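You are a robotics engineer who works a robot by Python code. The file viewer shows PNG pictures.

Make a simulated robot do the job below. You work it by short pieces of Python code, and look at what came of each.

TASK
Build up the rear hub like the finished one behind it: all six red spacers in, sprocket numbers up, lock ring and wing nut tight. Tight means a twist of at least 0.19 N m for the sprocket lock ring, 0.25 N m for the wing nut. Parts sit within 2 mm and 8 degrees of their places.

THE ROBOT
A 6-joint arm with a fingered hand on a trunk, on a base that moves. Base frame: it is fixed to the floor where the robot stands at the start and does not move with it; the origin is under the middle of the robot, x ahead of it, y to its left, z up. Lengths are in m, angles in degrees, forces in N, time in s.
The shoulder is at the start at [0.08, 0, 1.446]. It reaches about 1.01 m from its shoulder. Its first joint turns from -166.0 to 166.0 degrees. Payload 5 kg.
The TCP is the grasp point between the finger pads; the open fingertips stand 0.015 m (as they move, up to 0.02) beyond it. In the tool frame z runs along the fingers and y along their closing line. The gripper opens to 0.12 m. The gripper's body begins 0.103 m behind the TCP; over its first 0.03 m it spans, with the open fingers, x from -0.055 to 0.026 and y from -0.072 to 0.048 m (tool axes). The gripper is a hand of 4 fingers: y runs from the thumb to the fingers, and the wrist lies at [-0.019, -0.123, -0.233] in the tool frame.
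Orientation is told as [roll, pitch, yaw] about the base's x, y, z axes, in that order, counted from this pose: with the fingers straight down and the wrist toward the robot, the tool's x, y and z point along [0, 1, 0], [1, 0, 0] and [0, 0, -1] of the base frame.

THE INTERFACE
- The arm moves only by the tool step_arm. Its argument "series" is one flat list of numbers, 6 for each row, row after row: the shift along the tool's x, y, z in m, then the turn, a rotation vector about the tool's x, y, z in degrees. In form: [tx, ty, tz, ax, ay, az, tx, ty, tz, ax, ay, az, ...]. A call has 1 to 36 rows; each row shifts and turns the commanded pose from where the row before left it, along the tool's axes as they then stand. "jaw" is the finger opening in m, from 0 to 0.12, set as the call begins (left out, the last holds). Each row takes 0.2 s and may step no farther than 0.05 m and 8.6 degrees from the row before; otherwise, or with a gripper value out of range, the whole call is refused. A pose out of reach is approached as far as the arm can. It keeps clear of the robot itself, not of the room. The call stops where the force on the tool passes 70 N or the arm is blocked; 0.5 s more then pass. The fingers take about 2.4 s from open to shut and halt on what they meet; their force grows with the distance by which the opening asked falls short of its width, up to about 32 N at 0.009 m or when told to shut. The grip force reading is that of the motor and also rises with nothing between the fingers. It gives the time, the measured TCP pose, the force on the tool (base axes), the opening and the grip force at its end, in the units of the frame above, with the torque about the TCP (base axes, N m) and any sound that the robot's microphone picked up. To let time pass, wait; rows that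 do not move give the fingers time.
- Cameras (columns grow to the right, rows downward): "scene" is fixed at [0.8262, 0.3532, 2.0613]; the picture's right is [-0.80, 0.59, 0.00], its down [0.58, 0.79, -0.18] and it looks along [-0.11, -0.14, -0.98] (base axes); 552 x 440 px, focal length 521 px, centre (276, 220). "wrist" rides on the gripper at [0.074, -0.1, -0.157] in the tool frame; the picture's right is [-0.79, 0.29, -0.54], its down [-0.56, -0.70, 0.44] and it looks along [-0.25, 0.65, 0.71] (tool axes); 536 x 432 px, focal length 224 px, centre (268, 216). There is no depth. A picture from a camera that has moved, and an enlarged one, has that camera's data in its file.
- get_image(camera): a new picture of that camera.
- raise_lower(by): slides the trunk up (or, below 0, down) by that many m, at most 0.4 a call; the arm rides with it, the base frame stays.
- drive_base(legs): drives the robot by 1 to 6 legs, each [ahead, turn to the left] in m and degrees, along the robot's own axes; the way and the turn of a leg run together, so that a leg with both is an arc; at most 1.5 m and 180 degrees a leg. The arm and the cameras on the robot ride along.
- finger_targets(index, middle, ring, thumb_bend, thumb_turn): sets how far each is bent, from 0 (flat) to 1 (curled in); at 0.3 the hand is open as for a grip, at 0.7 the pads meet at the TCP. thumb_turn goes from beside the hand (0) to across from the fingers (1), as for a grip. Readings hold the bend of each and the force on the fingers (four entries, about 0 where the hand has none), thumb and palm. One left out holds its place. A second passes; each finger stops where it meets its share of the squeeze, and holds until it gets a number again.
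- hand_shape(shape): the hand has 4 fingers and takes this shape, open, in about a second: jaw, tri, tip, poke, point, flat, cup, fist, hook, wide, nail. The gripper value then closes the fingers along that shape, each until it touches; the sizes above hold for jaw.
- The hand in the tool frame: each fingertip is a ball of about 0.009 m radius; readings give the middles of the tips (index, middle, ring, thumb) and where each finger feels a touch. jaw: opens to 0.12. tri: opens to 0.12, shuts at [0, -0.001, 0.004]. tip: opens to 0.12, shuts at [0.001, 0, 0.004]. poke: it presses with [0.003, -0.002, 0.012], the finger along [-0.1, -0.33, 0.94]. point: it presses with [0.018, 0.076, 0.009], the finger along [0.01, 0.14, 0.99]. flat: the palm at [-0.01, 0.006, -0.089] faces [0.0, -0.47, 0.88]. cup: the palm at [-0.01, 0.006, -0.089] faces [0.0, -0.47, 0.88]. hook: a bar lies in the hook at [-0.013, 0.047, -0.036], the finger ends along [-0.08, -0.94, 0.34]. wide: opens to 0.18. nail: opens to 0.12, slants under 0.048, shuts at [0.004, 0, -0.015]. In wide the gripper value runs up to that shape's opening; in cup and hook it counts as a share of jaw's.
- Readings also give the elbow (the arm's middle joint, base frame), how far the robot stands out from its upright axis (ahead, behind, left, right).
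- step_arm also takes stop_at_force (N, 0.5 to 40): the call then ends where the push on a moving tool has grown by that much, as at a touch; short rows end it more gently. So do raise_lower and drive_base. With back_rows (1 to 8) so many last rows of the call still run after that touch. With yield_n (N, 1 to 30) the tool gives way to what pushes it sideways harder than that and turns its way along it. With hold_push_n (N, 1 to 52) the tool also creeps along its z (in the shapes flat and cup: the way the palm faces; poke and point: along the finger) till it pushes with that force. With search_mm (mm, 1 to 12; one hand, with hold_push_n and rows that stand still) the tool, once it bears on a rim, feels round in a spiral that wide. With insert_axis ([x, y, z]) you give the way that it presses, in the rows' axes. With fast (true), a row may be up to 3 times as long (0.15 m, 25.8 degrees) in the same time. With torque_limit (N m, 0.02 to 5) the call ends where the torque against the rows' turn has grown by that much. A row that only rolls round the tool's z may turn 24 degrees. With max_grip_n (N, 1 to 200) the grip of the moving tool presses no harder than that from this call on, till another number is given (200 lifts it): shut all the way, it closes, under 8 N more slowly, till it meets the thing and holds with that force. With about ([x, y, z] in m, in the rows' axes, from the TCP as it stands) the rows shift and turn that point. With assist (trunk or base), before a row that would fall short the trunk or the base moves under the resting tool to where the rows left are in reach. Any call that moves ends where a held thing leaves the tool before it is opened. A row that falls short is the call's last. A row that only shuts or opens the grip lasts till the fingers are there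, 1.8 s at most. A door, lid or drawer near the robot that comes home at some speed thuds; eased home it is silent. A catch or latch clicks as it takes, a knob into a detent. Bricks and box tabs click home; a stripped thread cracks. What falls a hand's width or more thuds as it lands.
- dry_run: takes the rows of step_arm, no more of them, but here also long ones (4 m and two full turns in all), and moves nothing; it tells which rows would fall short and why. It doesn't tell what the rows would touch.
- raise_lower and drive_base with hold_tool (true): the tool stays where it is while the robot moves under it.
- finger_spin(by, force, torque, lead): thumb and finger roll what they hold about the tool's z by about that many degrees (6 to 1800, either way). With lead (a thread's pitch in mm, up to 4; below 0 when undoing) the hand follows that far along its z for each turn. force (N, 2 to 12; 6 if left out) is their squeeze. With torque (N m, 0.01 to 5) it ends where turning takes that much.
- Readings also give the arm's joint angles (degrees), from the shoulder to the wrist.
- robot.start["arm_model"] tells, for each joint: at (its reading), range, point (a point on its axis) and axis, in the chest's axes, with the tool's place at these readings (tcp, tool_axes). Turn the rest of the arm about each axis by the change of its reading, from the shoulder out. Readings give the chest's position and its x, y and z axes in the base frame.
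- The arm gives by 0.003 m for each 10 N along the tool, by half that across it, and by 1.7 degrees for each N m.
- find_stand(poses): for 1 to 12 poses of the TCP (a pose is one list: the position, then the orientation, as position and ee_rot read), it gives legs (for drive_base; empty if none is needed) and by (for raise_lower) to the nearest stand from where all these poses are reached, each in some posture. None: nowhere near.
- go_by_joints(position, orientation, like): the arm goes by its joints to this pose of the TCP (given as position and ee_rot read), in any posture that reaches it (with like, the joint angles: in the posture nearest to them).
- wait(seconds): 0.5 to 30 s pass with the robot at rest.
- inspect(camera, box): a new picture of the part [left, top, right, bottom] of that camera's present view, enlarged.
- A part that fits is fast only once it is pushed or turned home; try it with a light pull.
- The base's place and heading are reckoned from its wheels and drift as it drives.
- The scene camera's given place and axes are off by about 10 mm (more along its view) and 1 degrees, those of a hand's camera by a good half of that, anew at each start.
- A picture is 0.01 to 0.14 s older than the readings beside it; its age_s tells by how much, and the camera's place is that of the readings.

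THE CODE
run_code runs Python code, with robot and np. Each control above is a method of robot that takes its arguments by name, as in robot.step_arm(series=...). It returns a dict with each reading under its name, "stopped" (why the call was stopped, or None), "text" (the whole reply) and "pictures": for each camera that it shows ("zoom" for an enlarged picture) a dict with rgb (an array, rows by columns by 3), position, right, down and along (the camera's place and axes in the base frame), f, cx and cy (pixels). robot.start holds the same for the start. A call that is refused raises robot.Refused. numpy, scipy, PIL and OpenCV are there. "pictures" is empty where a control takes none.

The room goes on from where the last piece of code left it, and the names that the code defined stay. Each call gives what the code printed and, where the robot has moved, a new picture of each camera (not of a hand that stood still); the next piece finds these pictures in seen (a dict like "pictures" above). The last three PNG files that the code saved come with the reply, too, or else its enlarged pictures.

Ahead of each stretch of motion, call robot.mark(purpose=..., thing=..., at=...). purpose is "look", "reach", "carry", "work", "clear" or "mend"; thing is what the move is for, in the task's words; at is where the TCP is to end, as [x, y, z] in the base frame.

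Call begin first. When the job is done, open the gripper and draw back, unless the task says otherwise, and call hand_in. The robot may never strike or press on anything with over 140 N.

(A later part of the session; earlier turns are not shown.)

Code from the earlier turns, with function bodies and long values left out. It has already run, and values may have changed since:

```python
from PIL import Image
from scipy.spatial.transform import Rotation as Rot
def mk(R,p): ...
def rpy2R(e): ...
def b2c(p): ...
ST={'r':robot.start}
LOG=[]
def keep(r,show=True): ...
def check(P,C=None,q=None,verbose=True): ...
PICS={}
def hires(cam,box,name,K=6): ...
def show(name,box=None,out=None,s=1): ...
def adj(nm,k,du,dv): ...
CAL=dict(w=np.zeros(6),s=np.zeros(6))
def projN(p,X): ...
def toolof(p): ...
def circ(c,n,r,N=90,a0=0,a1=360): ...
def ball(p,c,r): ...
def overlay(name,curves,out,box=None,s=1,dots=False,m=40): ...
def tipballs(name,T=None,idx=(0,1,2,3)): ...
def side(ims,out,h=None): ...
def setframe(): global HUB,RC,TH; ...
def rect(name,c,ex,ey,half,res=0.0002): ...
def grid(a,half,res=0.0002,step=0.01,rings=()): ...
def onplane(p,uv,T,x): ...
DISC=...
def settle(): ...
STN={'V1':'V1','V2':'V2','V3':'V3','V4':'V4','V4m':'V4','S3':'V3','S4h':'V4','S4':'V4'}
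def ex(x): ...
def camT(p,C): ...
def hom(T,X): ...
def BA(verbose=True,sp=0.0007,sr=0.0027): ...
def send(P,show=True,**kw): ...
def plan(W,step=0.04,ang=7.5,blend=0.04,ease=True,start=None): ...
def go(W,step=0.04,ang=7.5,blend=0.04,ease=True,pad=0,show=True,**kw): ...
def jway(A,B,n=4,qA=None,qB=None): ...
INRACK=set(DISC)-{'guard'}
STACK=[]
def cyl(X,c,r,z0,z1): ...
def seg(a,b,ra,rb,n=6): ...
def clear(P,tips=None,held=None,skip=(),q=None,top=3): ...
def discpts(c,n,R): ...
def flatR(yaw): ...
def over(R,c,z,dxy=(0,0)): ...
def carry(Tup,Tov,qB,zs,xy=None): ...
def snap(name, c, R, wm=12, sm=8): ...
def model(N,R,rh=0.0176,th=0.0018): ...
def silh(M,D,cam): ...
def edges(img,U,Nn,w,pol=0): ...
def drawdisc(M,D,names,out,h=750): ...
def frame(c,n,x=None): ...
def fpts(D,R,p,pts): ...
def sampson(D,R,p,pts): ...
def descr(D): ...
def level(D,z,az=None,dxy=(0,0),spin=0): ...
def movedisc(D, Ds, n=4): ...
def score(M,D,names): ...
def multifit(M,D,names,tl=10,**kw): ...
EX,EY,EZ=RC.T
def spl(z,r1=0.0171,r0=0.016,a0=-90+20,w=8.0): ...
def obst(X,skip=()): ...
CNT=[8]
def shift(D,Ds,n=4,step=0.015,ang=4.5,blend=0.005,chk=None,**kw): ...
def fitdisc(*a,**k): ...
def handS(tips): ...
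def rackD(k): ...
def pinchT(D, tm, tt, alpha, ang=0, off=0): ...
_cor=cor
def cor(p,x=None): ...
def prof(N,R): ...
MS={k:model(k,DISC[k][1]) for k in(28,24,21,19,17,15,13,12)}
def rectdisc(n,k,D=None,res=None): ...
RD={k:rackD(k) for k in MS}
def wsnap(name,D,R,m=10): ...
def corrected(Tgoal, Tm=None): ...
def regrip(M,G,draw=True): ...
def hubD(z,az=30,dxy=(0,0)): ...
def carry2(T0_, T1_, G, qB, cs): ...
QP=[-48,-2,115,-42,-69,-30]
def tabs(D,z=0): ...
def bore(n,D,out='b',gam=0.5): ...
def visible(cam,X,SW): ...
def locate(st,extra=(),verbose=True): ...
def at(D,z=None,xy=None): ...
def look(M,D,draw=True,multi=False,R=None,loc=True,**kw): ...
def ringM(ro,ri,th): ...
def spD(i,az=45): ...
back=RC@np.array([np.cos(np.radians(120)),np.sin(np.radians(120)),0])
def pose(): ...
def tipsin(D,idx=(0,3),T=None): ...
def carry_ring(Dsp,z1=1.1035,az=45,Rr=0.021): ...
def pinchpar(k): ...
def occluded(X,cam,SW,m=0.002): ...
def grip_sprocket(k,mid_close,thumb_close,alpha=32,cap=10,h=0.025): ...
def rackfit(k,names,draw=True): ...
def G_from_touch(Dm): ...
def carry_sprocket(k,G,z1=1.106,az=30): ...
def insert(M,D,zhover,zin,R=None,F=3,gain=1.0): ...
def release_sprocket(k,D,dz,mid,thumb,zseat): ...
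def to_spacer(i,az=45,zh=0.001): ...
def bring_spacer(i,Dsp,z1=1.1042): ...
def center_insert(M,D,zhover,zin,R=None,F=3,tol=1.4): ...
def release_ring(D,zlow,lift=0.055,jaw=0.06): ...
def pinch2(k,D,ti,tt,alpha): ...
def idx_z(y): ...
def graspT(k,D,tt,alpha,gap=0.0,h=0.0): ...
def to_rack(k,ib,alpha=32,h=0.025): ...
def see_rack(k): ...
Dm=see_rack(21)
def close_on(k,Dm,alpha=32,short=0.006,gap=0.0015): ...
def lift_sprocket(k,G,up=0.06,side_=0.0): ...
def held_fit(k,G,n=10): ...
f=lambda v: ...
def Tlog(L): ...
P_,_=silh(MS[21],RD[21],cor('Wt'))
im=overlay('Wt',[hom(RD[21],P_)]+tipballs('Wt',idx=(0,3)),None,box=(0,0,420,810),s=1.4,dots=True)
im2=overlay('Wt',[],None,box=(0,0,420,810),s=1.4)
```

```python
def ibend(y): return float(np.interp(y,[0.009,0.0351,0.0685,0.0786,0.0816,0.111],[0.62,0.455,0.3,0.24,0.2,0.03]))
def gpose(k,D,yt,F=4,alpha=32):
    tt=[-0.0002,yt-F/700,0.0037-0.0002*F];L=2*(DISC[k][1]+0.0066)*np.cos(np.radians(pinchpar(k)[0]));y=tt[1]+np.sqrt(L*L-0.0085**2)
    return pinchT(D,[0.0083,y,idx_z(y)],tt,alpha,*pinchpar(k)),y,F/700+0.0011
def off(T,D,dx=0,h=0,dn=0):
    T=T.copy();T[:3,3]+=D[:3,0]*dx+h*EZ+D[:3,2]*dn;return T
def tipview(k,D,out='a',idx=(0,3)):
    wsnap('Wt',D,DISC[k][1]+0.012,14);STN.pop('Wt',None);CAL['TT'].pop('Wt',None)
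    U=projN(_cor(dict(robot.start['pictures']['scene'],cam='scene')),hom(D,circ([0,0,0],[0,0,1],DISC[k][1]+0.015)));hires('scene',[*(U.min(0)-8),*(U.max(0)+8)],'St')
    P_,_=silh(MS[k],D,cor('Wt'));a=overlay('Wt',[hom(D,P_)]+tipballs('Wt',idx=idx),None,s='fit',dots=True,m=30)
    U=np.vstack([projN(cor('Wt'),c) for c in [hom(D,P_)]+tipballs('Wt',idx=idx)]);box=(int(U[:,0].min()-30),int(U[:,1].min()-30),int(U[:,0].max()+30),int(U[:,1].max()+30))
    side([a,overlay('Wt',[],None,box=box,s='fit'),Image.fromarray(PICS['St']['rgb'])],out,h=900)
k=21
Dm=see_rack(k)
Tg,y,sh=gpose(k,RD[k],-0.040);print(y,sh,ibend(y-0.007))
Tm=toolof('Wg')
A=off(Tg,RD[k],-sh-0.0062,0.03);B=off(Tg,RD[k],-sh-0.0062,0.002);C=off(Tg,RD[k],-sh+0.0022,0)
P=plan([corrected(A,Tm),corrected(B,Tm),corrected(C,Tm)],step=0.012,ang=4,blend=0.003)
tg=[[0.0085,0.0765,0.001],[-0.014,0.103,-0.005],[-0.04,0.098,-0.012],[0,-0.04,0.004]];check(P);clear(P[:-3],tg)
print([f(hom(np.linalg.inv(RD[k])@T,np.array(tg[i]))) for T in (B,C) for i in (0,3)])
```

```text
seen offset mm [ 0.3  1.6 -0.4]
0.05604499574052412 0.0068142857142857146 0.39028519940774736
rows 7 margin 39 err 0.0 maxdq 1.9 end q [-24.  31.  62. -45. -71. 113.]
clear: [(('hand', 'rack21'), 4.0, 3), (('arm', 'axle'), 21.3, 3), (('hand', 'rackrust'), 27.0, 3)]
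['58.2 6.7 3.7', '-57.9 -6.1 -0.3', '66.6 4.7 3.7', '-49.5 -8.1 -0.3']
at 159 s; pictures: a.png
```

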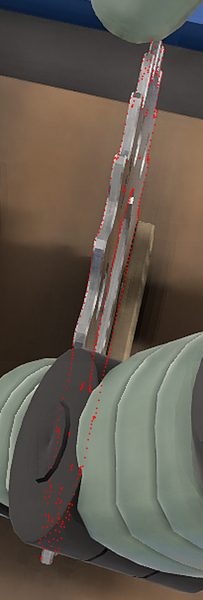

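```python
def rollfit(k,names=('Wt','St'),draw=True):
    res=[]
    for a in np.arange(-0.005,0.0051,0.001):
        for th in np.arange(-8,8.1,1.0):
            E=RD[k]@ex([a,0,0,0,0,np.radians(th)]);res.append((score(MS[k],E,list(names)),a,th,E))
    res.sort(key=lambda x:-x[0]);print([(round(float(s),2),round(a*1000),t) for s,a,t,_ in res[:5]])
    D=fitdisc(MS[k],res[0][3],list(names),ws=(6,4,3),wsig=1e-5,prior=[.001,.001,.001,.02,.01,.02],verbose=False)
    E=np.linalg.inv(RD[k])@D;print('in slot: mm',f(E[:3,3]),'deg',np.degrees(Rot.from_matrix(E[:3,:3]).as_rotvec()).round(1))
    return D
tipview(21,RD[21]);Dm=rollfit(21);drawdisc(MS[21],Dm,['Wt','St'],'a',h=900)
```

```text
[(1.17, -2, np.float64(-4.0)), (1.17, -1, np.float64(-3.0)), (1.17, -1, np.float64(-2.0)), (1.16, 0, np.float64(-3.0)), (1.16, -1, np.float64(-4.0))]
in slot: mm -1.4 -0.4 -0.3 deg [ 0.1  0.2 -2.9]
at 159 s; pictures: a.png
```

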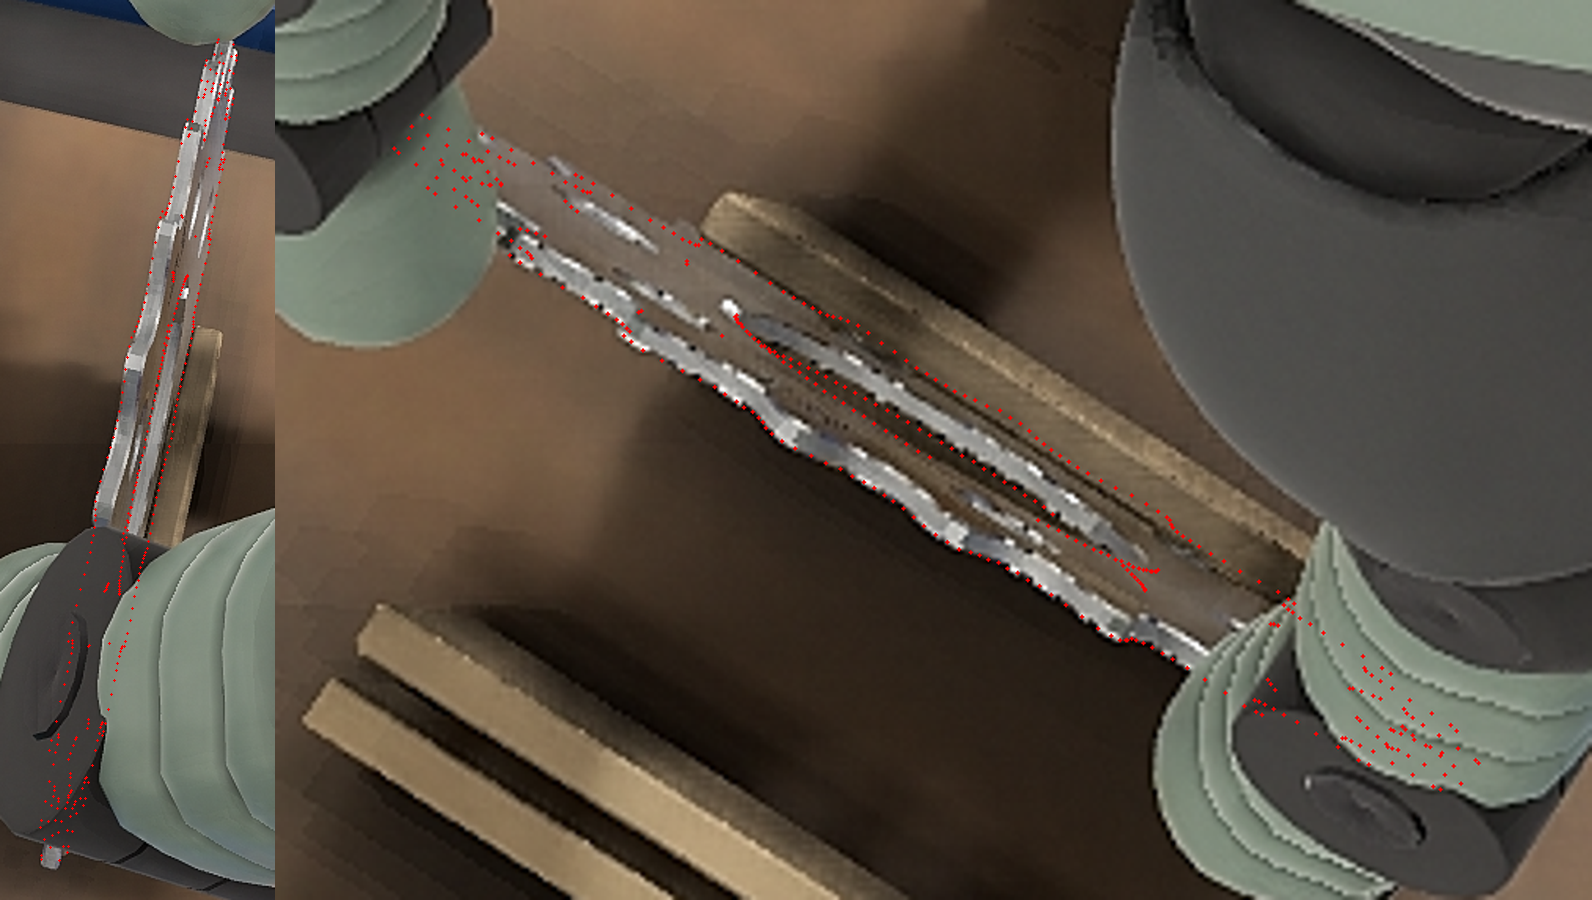

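```python
Dn=RD[k]@ex([0,-0.0002,-0.0002,0,0,np.radians(-2.9)])
Tg,y,sh=gpose(k,Dn,-0.040);Tm=toolof('Wt')
A=off(Tg,RD[k],-sh-0.0058,0.03);B=off(Tg,RD[k],-sh-0.0058,0.002);C=off(Tg,RD[k],-sh+0.002,0)
P=plan([corrected(A,Tm),corrected(B,Tm),corrected(C,Tm)],step=0.012,ang=4,blend=0.003)
robot.mark(purpose='mend',thing='sprocket 21',at=[float(x) for x in Tg[:3,3]])
r=keep(robot.finger_targets(index=0.25));print(r['fingertips'])
assert r['fingertips'][0][1]>0.073
r=send(P,stop_at_force=3);tipsin(Dn)
if not r['stopped']:
    r=keep(robot.finger_targets(index=round(ibend(y-0.007),3)));tipsin(Dn);print(r['fingertips'],r.get('mean force'))
tipview(k,Dn)
```

```text
t 160.0 pos [1.0154, 0.1513, 1.0593] cart [ 0.1858 -0.1916  1.0593] rot [32.4, -1.9, -71.2] F [0.1, 0.8, 0.0] T [0.02, 0.0, -0.01] w 0.0972 ff [0.0, 0.0, 0.0, 0.1, 0.0, 0.0]  
[[0.0083, 0.0723, 0.0016], [-0.0141, 0.1039, -0.0053], [-0.0385, 0.0992, -0.0124], [-0.001, -0.0393, 0.0041]]
Traceback (most recent call last):
  File "code121", line 7, in <module>
    assert r['fingertips'][0][1]>0.073
           ^^^^^^^^^^^^^^^^^^^^^^^^^^^
AssertionError
at 160 s; pictures: scene, wrist
```

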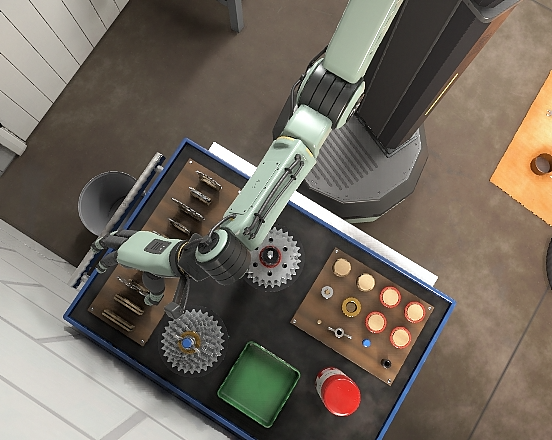

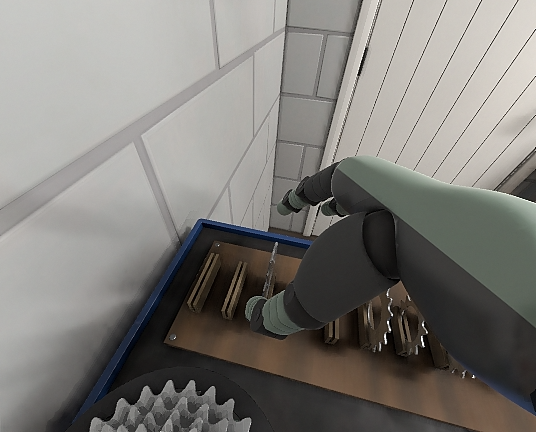

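```python
r=send(P,stop_at_force=3);tipsin(Dn);print(r['fingertips'])
if not r['stopped']:
    r=keep(robot.finger_targets(index=round(ibend(y-0.007),3)));tipsin(Dn);print(r['fingertips'],r.get('mean force'))
tipview(k,Dn)
```

```text
t 162.8 pos [1.0135, 0.1527, 1.0106] cart [ 0.1846 -0.1896  1.0106] rot [32.1, 0.1, -71.8] F [-0.8, 1.2, -0.3] T [0.01, 0.0, 0.02] w 0.1035 ff [0.0, 0.1, 0.1, 0.1, 1.2, 0.1]  
   err mm [-0.2  0.2  1. ] deg [0.04 0.01 0.05]
tips [[67.3, 6.3, 4.2], [-49.8, -7.6, -0.1]] touch [[-41.2, -6.3, 0.3]] grip 0.2
[[0.0083, 0.0768, 0.0002], [-0.0141, 0.1039, -0.0053], [-0.0385, 0.0992, -0.0124], [-0.0005, -0.0408, 0.0043]]
t 164.0 pos [1.0145, 0.1514, 1.0102] cart [ 0.1851 -0.1911  1.0102] rot [32.1, 0.0, -71.8] F [0.0, 0.0, 0.0] T [0.0, -0.03, 0.0] w 0.0882 ff [2.5, 0.0, 0.1, 0.1, 2.6, 0.1]  
tips [[52.2, 1.3, 0.1], [-49.4, -8.0, -0.9]] touch [[45.5, 2.2, -0.1], [-41.8, -6.9, -0.0]] grip 2.3
[[0.0082, 0.0597, 0.0048], [-0.0141, 0.1039, -0.0053], [-0.0385, 0.0992, -0.0124], [-0.0003, -0.042, 0.0044]] [-0.4, 0.73, 0.49]
at 164 s; pictures: scene, wrist
```

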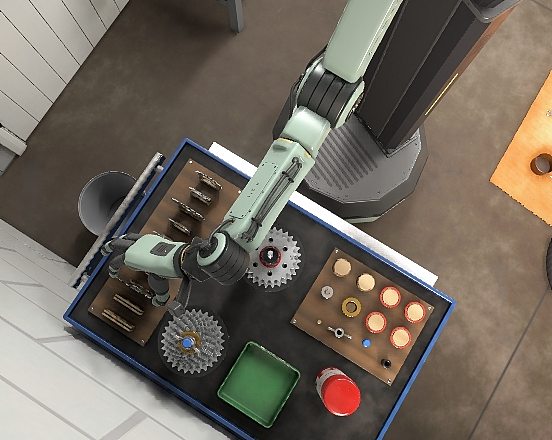

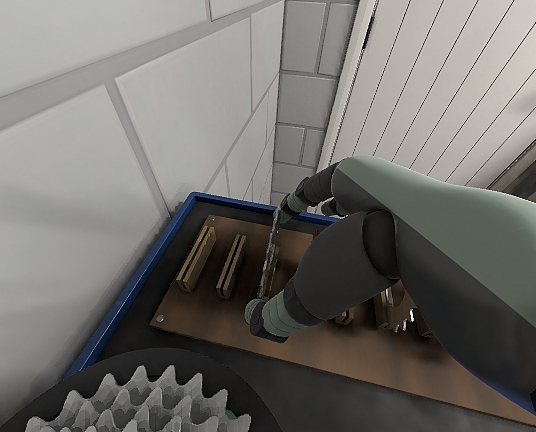

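```python
tipview(k,Dn,out='b');import os;print(Image.open('b.png').size,os.path.getsize('b.png'))
```

```text
(2020, 900) 1326406
at 164 s; pictures: none, as the robot has not moved
```

```python
_side=side
def side(ims,out,h=None):
    _side(ims,out,h);im=Image.open(out+'.png')
    if max(im.size)>1900: s=1900/max(im.size);im.resize((int(im.width*s),int(im.height*s)),Image.LANCZOS).save(out+'.png')
tipview(k,Dn,out='a')
```

```text
at 164 s; pictures: a.png
```

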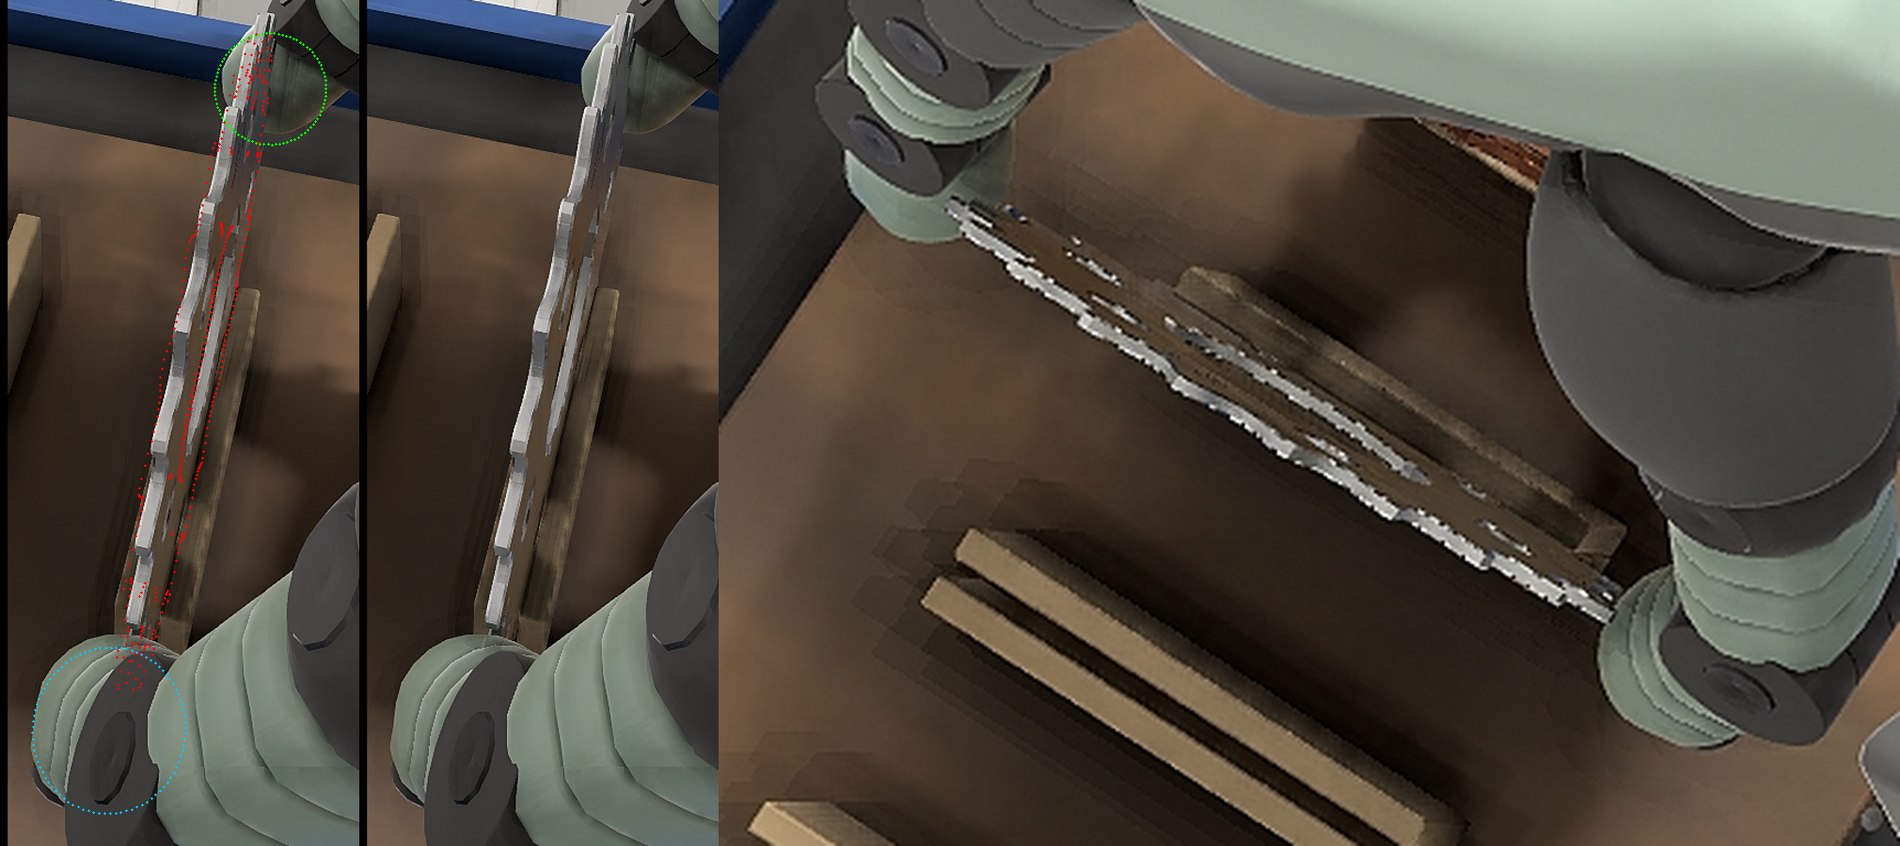

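```python
Dm=rollfit(21);tipsin(Dm,T=pose());drawdisc(MS[21],Dm,['Wt','St'],'a',h=700)
G=np.linalg.inv(pose())@Dm
robot.mark(purpose='carry',thing='sprocket 21',at=[float(x) for x in (hubD(1.095)@np.linalg.inv(G))[:3,3]])
A=off(ST['cmd'],RD[k],0.0005,0.017)
r=send(plan(A,step=0.004,ease=False),stop_at_force=2.5);print(r['fingertips'],r['touch'])
tipview(k,pose()@G,out='b')
```

```text
[(1.31, 3, np.float64(-5.0)), (1.31, 3, np.float64(-6.0)), (1.3, 4, np.float64(-6.0)), (1.29, 3, np.float64(-7.0)), (1.29, 4, np.float64(-7.0))]
in slot: mm 3.1 0.8 -0.2 deg [ 0.5 -0.  -5.3]
tips [[49.1, 2.0, 0.2], [-52.0, -11.5, -0.5]] touch [[42.3, 2.6, 0.0], [-44.5, -10.1, 0.3]] grip 2.3
t 165.4 pos [1.0117, 0.1515, 1.0263] cart [ 0.1825 -0.19    1.0263] rot [32.1, 0.0, -71.8] F [-0.4, 0.9, 0.0] T [-0.04, 0.02, 0.0] w 0.0864 ff [6.3, 0.0, 0.0, 0.0, 6.3, 0.0]  
   err mm [-2.4  0.3 -0.3] deg [-0.06  0.01  0.05]
[[0.0081, 0.0533, 0.005], [-0.0141, 0.1039, -0.0053], [-0.0385, 0.0992, -0.0124], [-0.0014, -0.0477, 0.0046]] [[0.0067, 0.0466, 0.0048], None, None, [-0.0009, -0.0394, 0.004]]
at 165 s; pictures: scene, wrist, a.png, b.png
```

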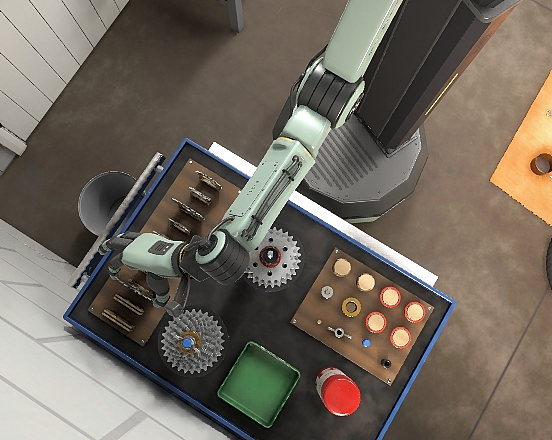

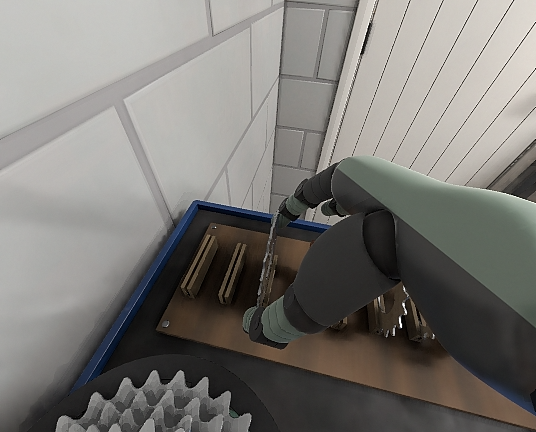

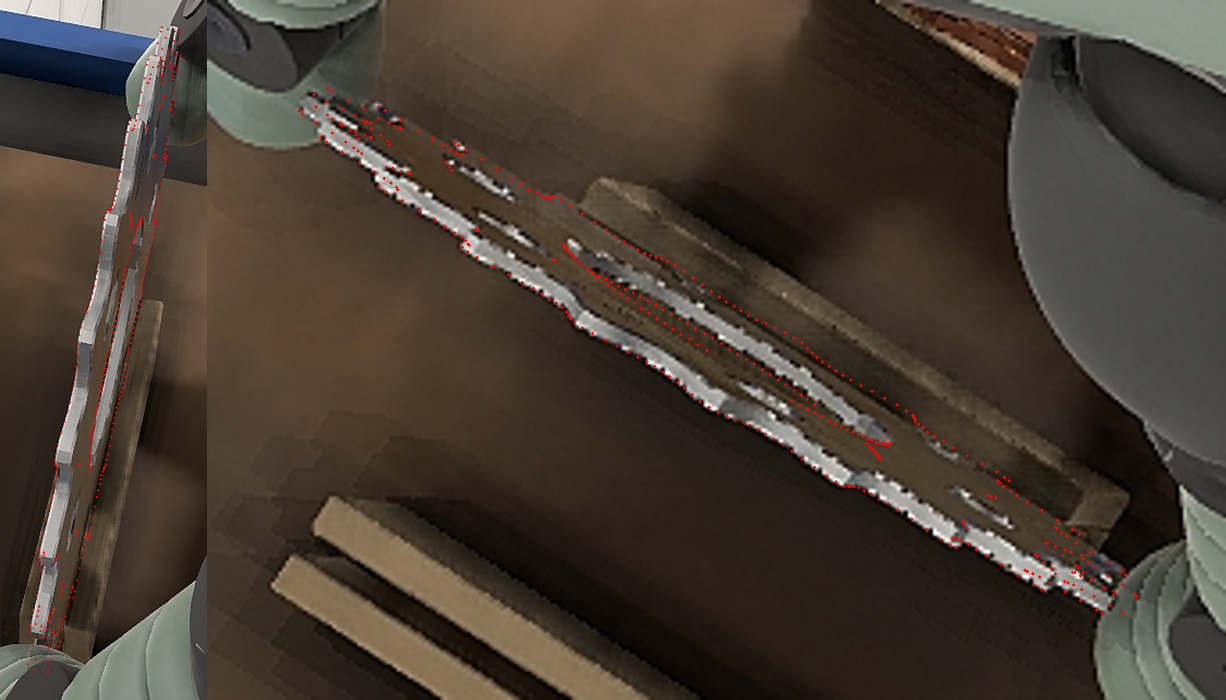

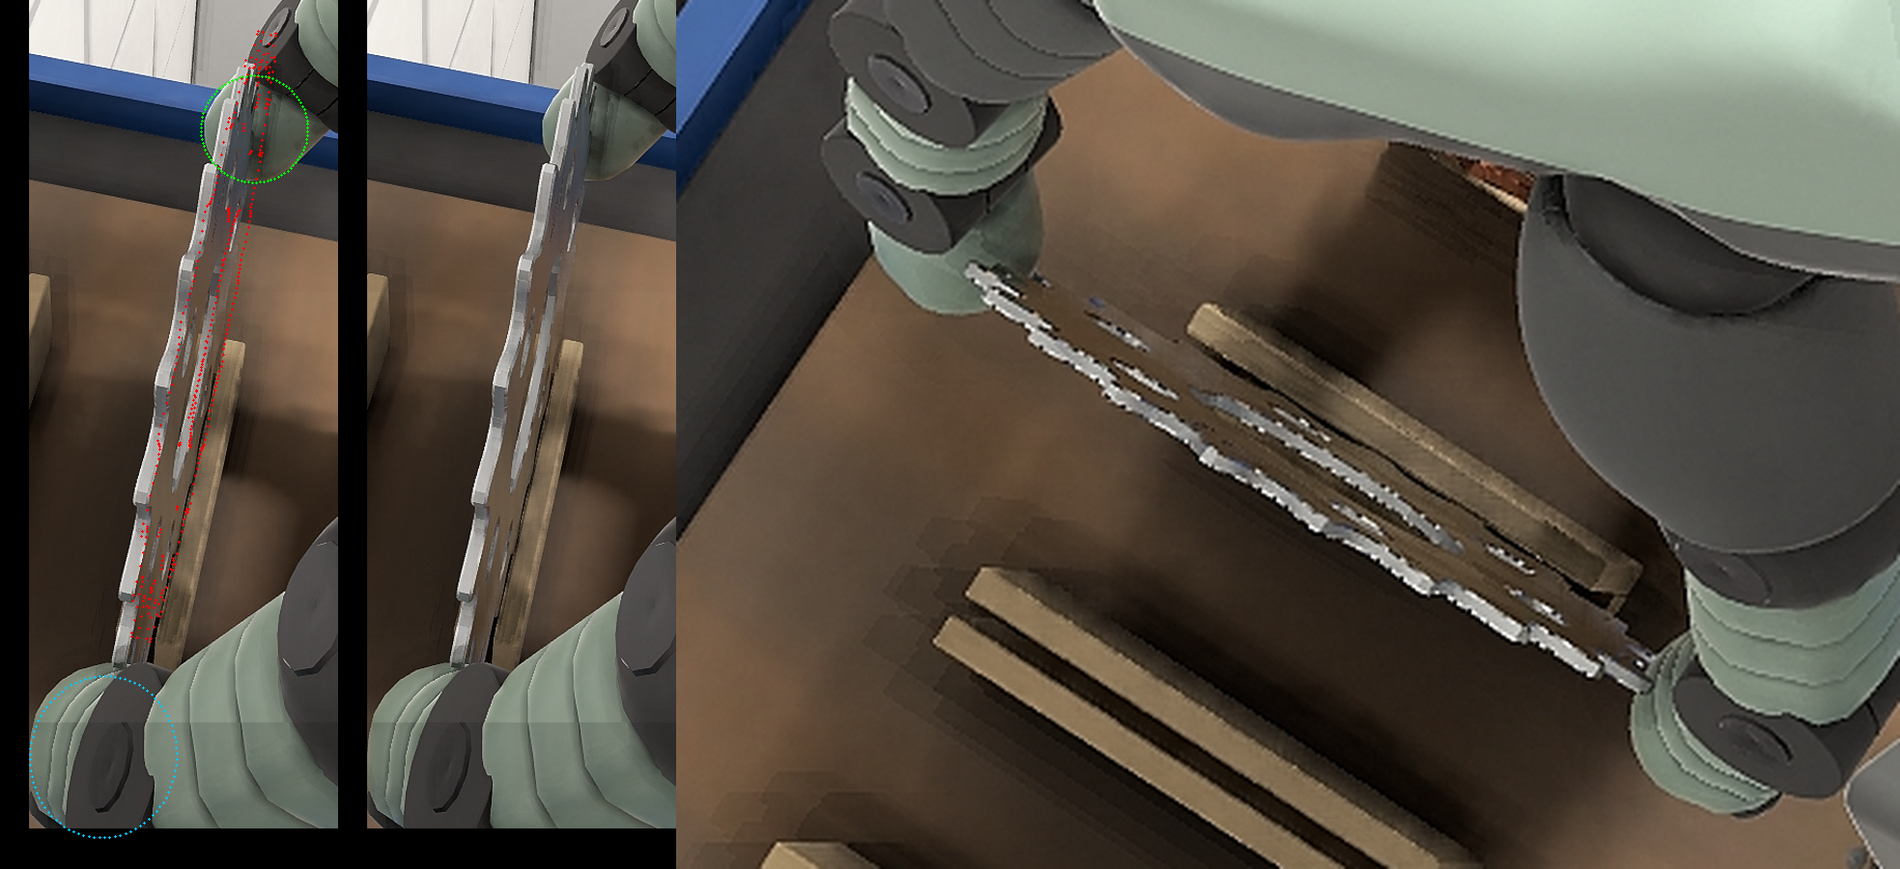

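```python
G=held_fit(21,G);D=pose()@G;print('disc centre',b2c(D[:3,3]).round(4))
INRACK.discard(21)
def carry_sprocket(k,G,z1=1.106,az=30,up=0.04,zo=1.165):
    Gi=np.linalg.inv(G);U=ST['cmd'].copy();U[2,3]+=up;c=b2c((U@G)[:3,3]);R=DISC[k][1]
    Tov=hubD(zo,az)@Gi;zt=1.15+R*0.7
    cs=[(c[0]*(1-s),c[1]*(1-s),z) for s,z in((0.15,max(c[2]+0.03,zt-0.03)),(0.45,zt),(0.78,zt))]
    W=[U]+carry2(U,Tov,G,QP,cs)+[hubD(z1,az)@Gi]
    P=plan(W,step=0.028,ang=6.5,blend=0.035);m,e=check(P);clear(P[:-3],held=hom(G,discpts([0,0,0],[0,0,1],R)),top=4);return P
P=carry_sprocket(21,G)
for T in P: print(f(b2c((T@G)[:3,3])),round(float(np.degrees(np.arccos((T@G)[2,2]))),1))
```

```text
scores [1.18, 1.17, 1.14, 1.11] moved in hand mm [-7.1  0.8 -0.8] deg [ 0.1  1.  -3.6]
tips [[49.8, 3.6, 1.3], [-49.6, -16.8, -0.2]] touch [[43.1, 2.0, 1.9], [-41.6, -14.7, 0.5]] grip 6.1
disc centre [ 0.1886 -0.1934  1.0307]
rows 27 margin 21 err 0.0 maxdq 9.0 end q [-42.  -5. 120. -32. -53. -34.]
clear: [(('held', 'axle'), 20.2, 23), (('hand', 'model'), 28.4, 2), (('held', 'table'), 28.5, 0), (('held', 'rackrust'), 29.2, 3)]
190.5 -194.4 1042.0 90.8
189.5 -193.4 1064.2 90.3
184.8 -188.5 1086.2 87.8
180.0 -183.5 1101.6 85.1
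175.0 -178.4 1115.5 82.2
169.8 -173.1 1128.9 79.2
163.5 -166.6 1140.5 76.0
156.0 -158.9 1150.2 72.7
147.5 -150.2 1158.0 69.3
138.1 -140.5 1164.1 65.8
128.1 -130.3 1169.3 62.1
118.0 -120.0 1173.9 58.3
107.6 -109.4 1177.4 54.4
97.0 -98.6 1179.8 50.3
86.2 -87.5 1181.1 46.1
75.2 -76.3 1181.3 41.7
64.2 -65.1 1181.3 37.3
53.9 -54.6 1180.7 32.8
44.3 -44.8 1179.4 28.1
35.4 -35.8 1177.6 23.3
27.2 -27.5 1175.3 18.3
19.6 -19.7 1172.5 13.3
12.1 -12.2 1168.0 8.3
4.8 -4.8 1158.8 3.3
0.0 0.0 1134.5 0.0
0.0 0.0 1115.5 0.0
0.0 0.0 1106.0 0.0
at 165 s; pictures: a.png
```

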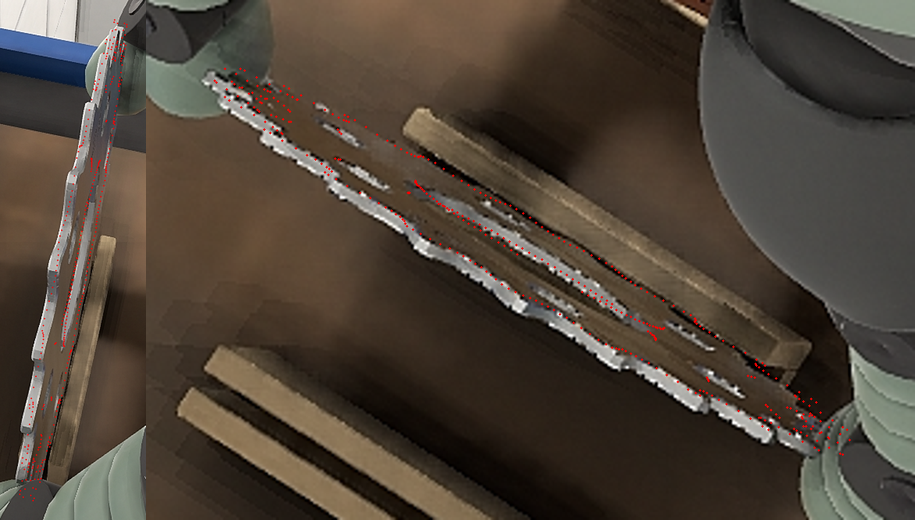

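```python
r=send(P[:-3]);print(r['fingertips'],r['touch'])
if not r['stopped']:
    D=look(MS[21],pose()@G,multi=True);tipsin(D,T=pose())
```

```text
t 170.6 pos [0.777, 0.2466, 1.1645] cart [ 0.0033 -0.0111  1.1645] rot [-56.1, -7.7, 59.0] F [-0.2, -0.1, -0.3] T [0.0, 0.01, -0.04] w 0.0864 ff [6.4, 0.0, 0.0, 0.0, 6.3, 0.0]  
   err mm [-0.5 -0.2  0.5] deg [ 0.04 -0.2   0.05]
[[0.0081, 0.0533, 0.005], [-0.0141, 0.1039, -0.0053], [-0.0385, 0.0992, -0.0124], [-0.0011, -0.0483, 0.0039]] [[0.0076, 0.0476, 0.0053], None, None, [0.0002, -0.0413, 0.0036]]
locate ['b4', 'hL', 'hR'] res 2.3 d mm [ 0.03  1.34 -1.72]
at [   4.61   -7.3  1157.43] tilt [-5.14  1.43] az 31.38 inl [(293, 0.86), (271, 0.96)] woff [ 0.04 -0.24  0.02] bias [-0.33 -0.04  0.02 -0.05]
tips [[50.1, 0.8, 2.0], [-51.2, -11.7, 2.1]] touch [[44.5, -0.2, 1.8], [-44.2, -10.1, 1.8]] grip 6.7
at 171 s; pictures: scene, wrist, a.png
```

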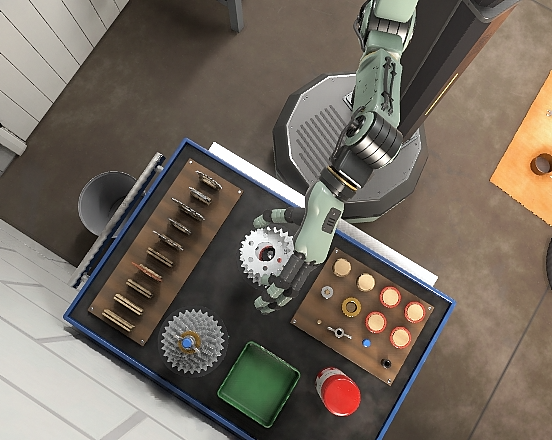

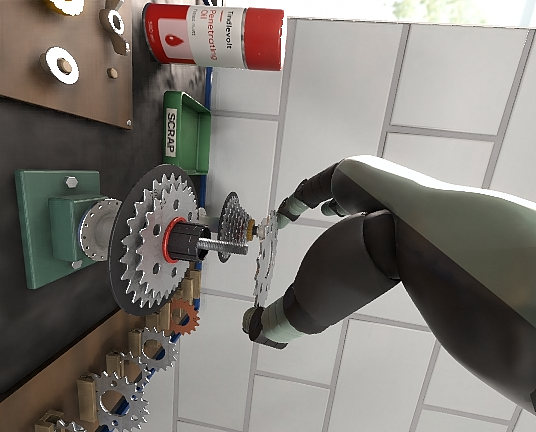

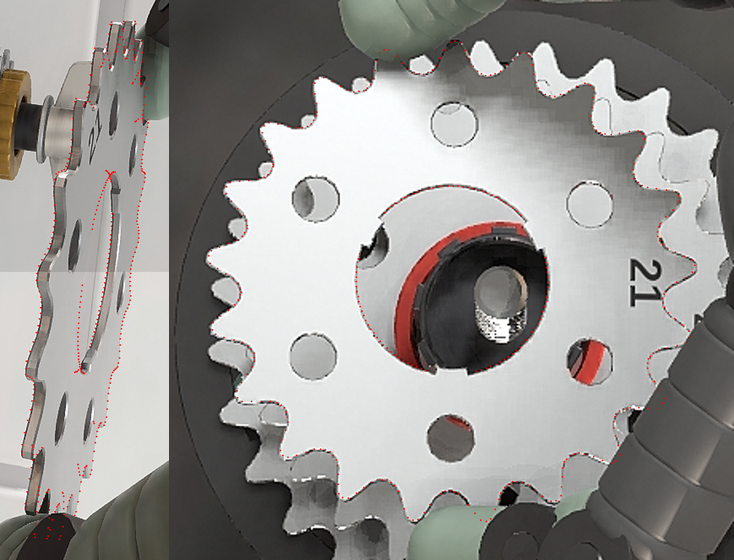

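```python
D=shift(D,[hubD(1.143),hubD(1.103)],stop_at_force=3);D=look(MS[21],D);bore('S%d'%CNT[0],D)
```

```text
t 173.2 pos [0.7702, 0.2515, 1.1092] cart [-0.0011 -0.0039  1.1092] rot [-51.9, -4.4, 57.1] F [-0.6, 0.2, -1.4] T [-0.02, -0.02, -0.02] w 0.0864 ff [6.3, 0.1, 0.0, 0.0, 6.2, 0.0]  
   err mm [-0.8 -0.1 -0.4] deg [ 0.06 -0.22 -0.15]
locate ['b4', 'hL', 'hR'] res 8.3 d mm [ 1.45 -0.33 -0.91]
at [  -0.24   -0.19 1103.04] tilt [-0.36  0.59] az 29.86 inl [(273, 0.85), (268, 0.98)] woff [ 0.03  0.17 -0.02] bias [-0.15  0.01 -0.06  0.02]
at 173 s; pictures: scene, wrist, a.png, b.png
```

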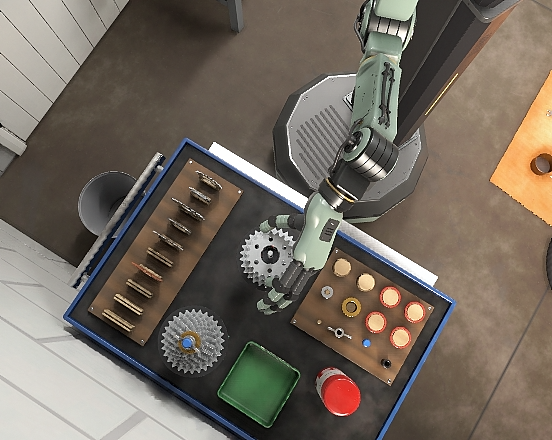

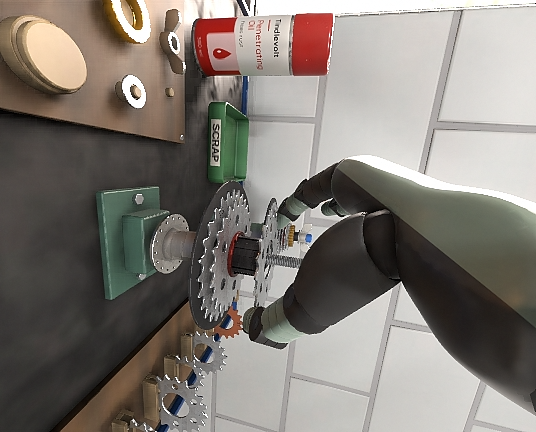

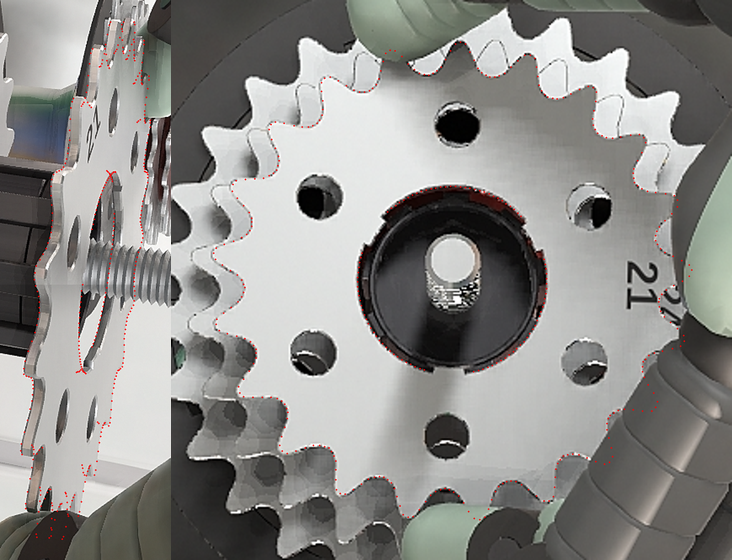

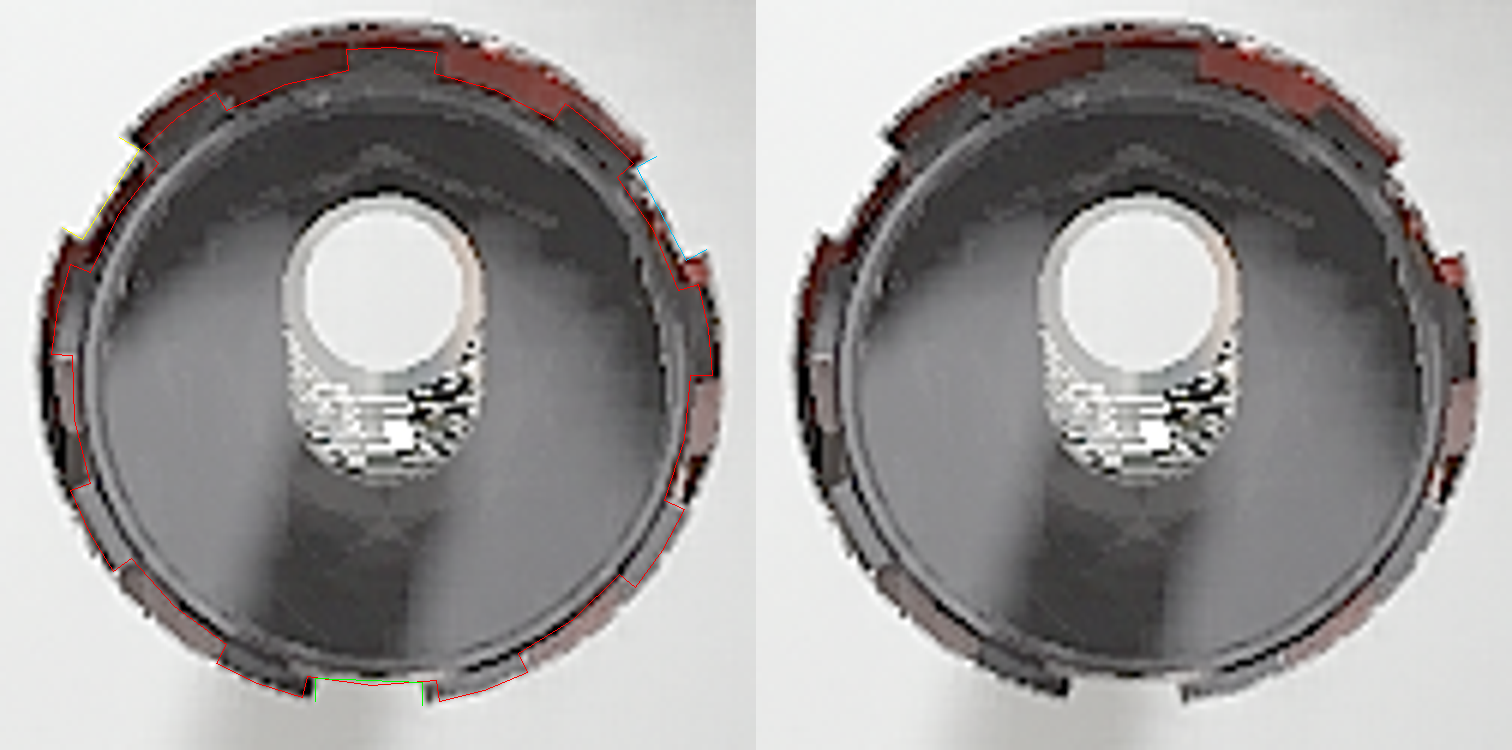

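```python
hires('wrist',[0,0,200,130],'Wp1');STN['Wp1']='W%d'%CNT[0]
D=shift(D,[at(D,1.1012,(0,0)),at(D,1.087,(0,0))],step=0.003,ang=1,blend=0.0003,stop_at_force=3);D=look(MS[21],D);show('Wp1',out='b')
```

```text
t 175.2 pos [0.7707, 0.2523, 1.0924] cart [-0.0003 -0.0034  1.0924] rot [-51.7, -4.4, 57.2] F [-1.1, 1.4, 0.1] T [-0.03, -0.01, 0.0] w 0.0864 ff [6.5, 0.0, 0.1, 0.0, 6.4, 0.1]  
   err mm [-0.2  0.2 -1.1] deg [ 0.22 -0.11 -0.04]
locate ['b1', 'b4', 'hL', 'hR'] res 8.9 d mm [ 0.24 -0.18  0.71]
at [   0.35    0.31 1086.23] tilt [-0.6   1.33] az 29.90 inl [(209, 0.87), (233, 0.96)] woff [ 0.01  0.27 -0.03] bias [-0.21  0.01 -0.18  0.14]
at 175 s; pictures: scene, wrist, a.png, b.png
```

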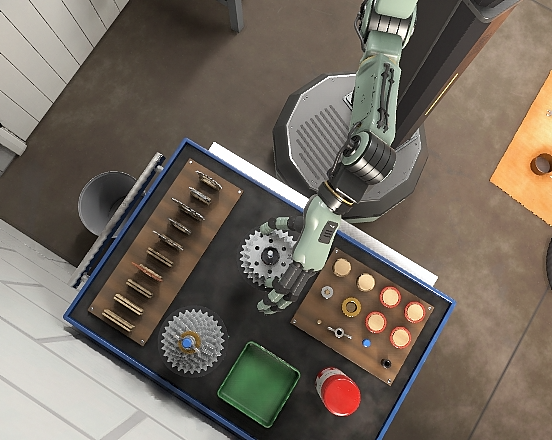

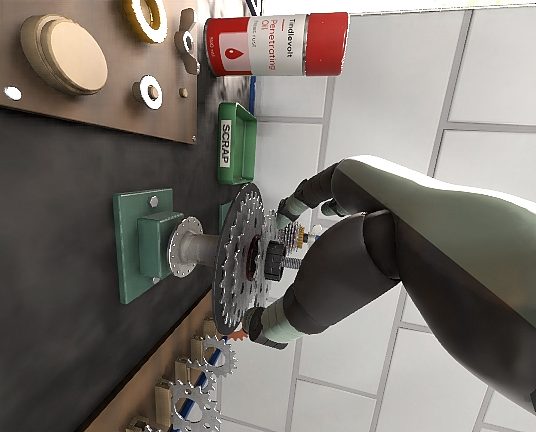

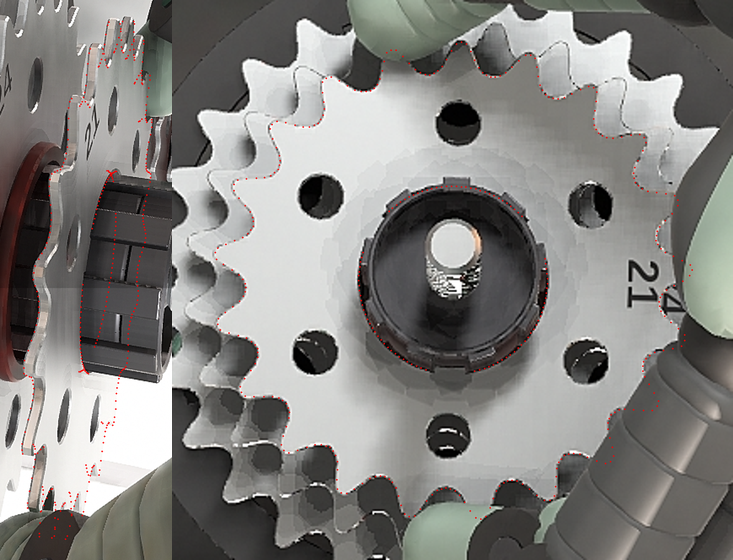

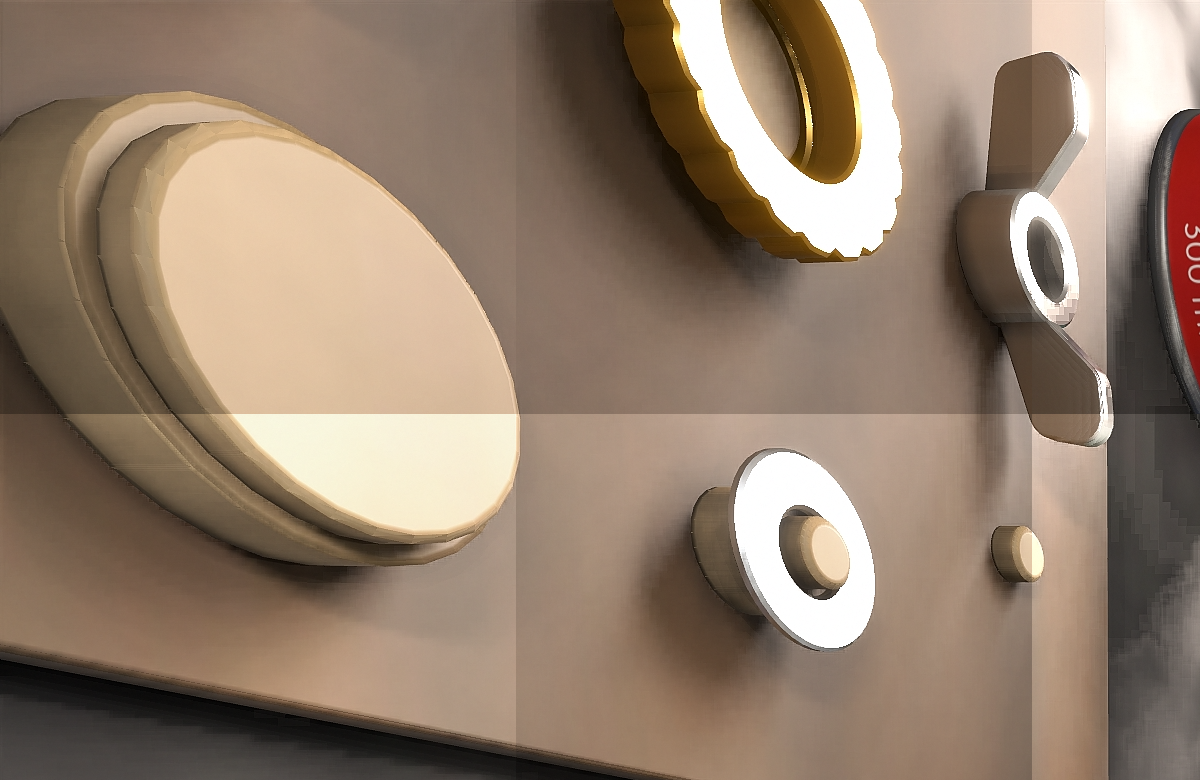

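```python
def release_sprocket(k,zseat,jaw):
    robot.mark(purpose='clear',thing='sprocket %d'%k,at=[float(x) for x in ST['cmd'][:3,3]+0.022*EZ+0.01*back])
    r=keep(robot.step_arm(series=[0]*6,jaw=jaw));print(r['shape'],r['fingertips'])
    D=look(MS[k],hubD(zseat));STACK.append((DISC[k][1],zseat));return D
D=release_sprocket(21,1.0765,0.11)
```

```text
t 176.7 pos [0.7708, 0.2523, 1.0928] cart [-0.0002 -0.0034  1.0928] rot [-51.7, -4.4, 57.2] F [-0.5, 0.2, -0.5] T [0.01, 0.04, 0.01] w 0.1138 ff [0.1, 0.1, 0.1, 0.1, 0.0, 0.0]  
jaw [[0.0082, 0.0642, 0.0052], [-0.0137, 0.0707, 0.0047], [-0.0362, 0.0698, 0.0004], [-0.0005, -0.0651, 0.0038]]
locate ['b1', 'b4', 'hL'] res 0.9 d mm [ 0.02 -0.66  0.93]
at [  -0.1     0.26 1076.56] tilt [ 0.18 -0.09] az 30.45 inl [(283, 0.84), (266, 0.95)] woff [-0.02 -0.16 -0.  ] bias [-0.22  0.05 -0.28  0.01]
at 177 s; pictures: scene, wrist, a.png
```

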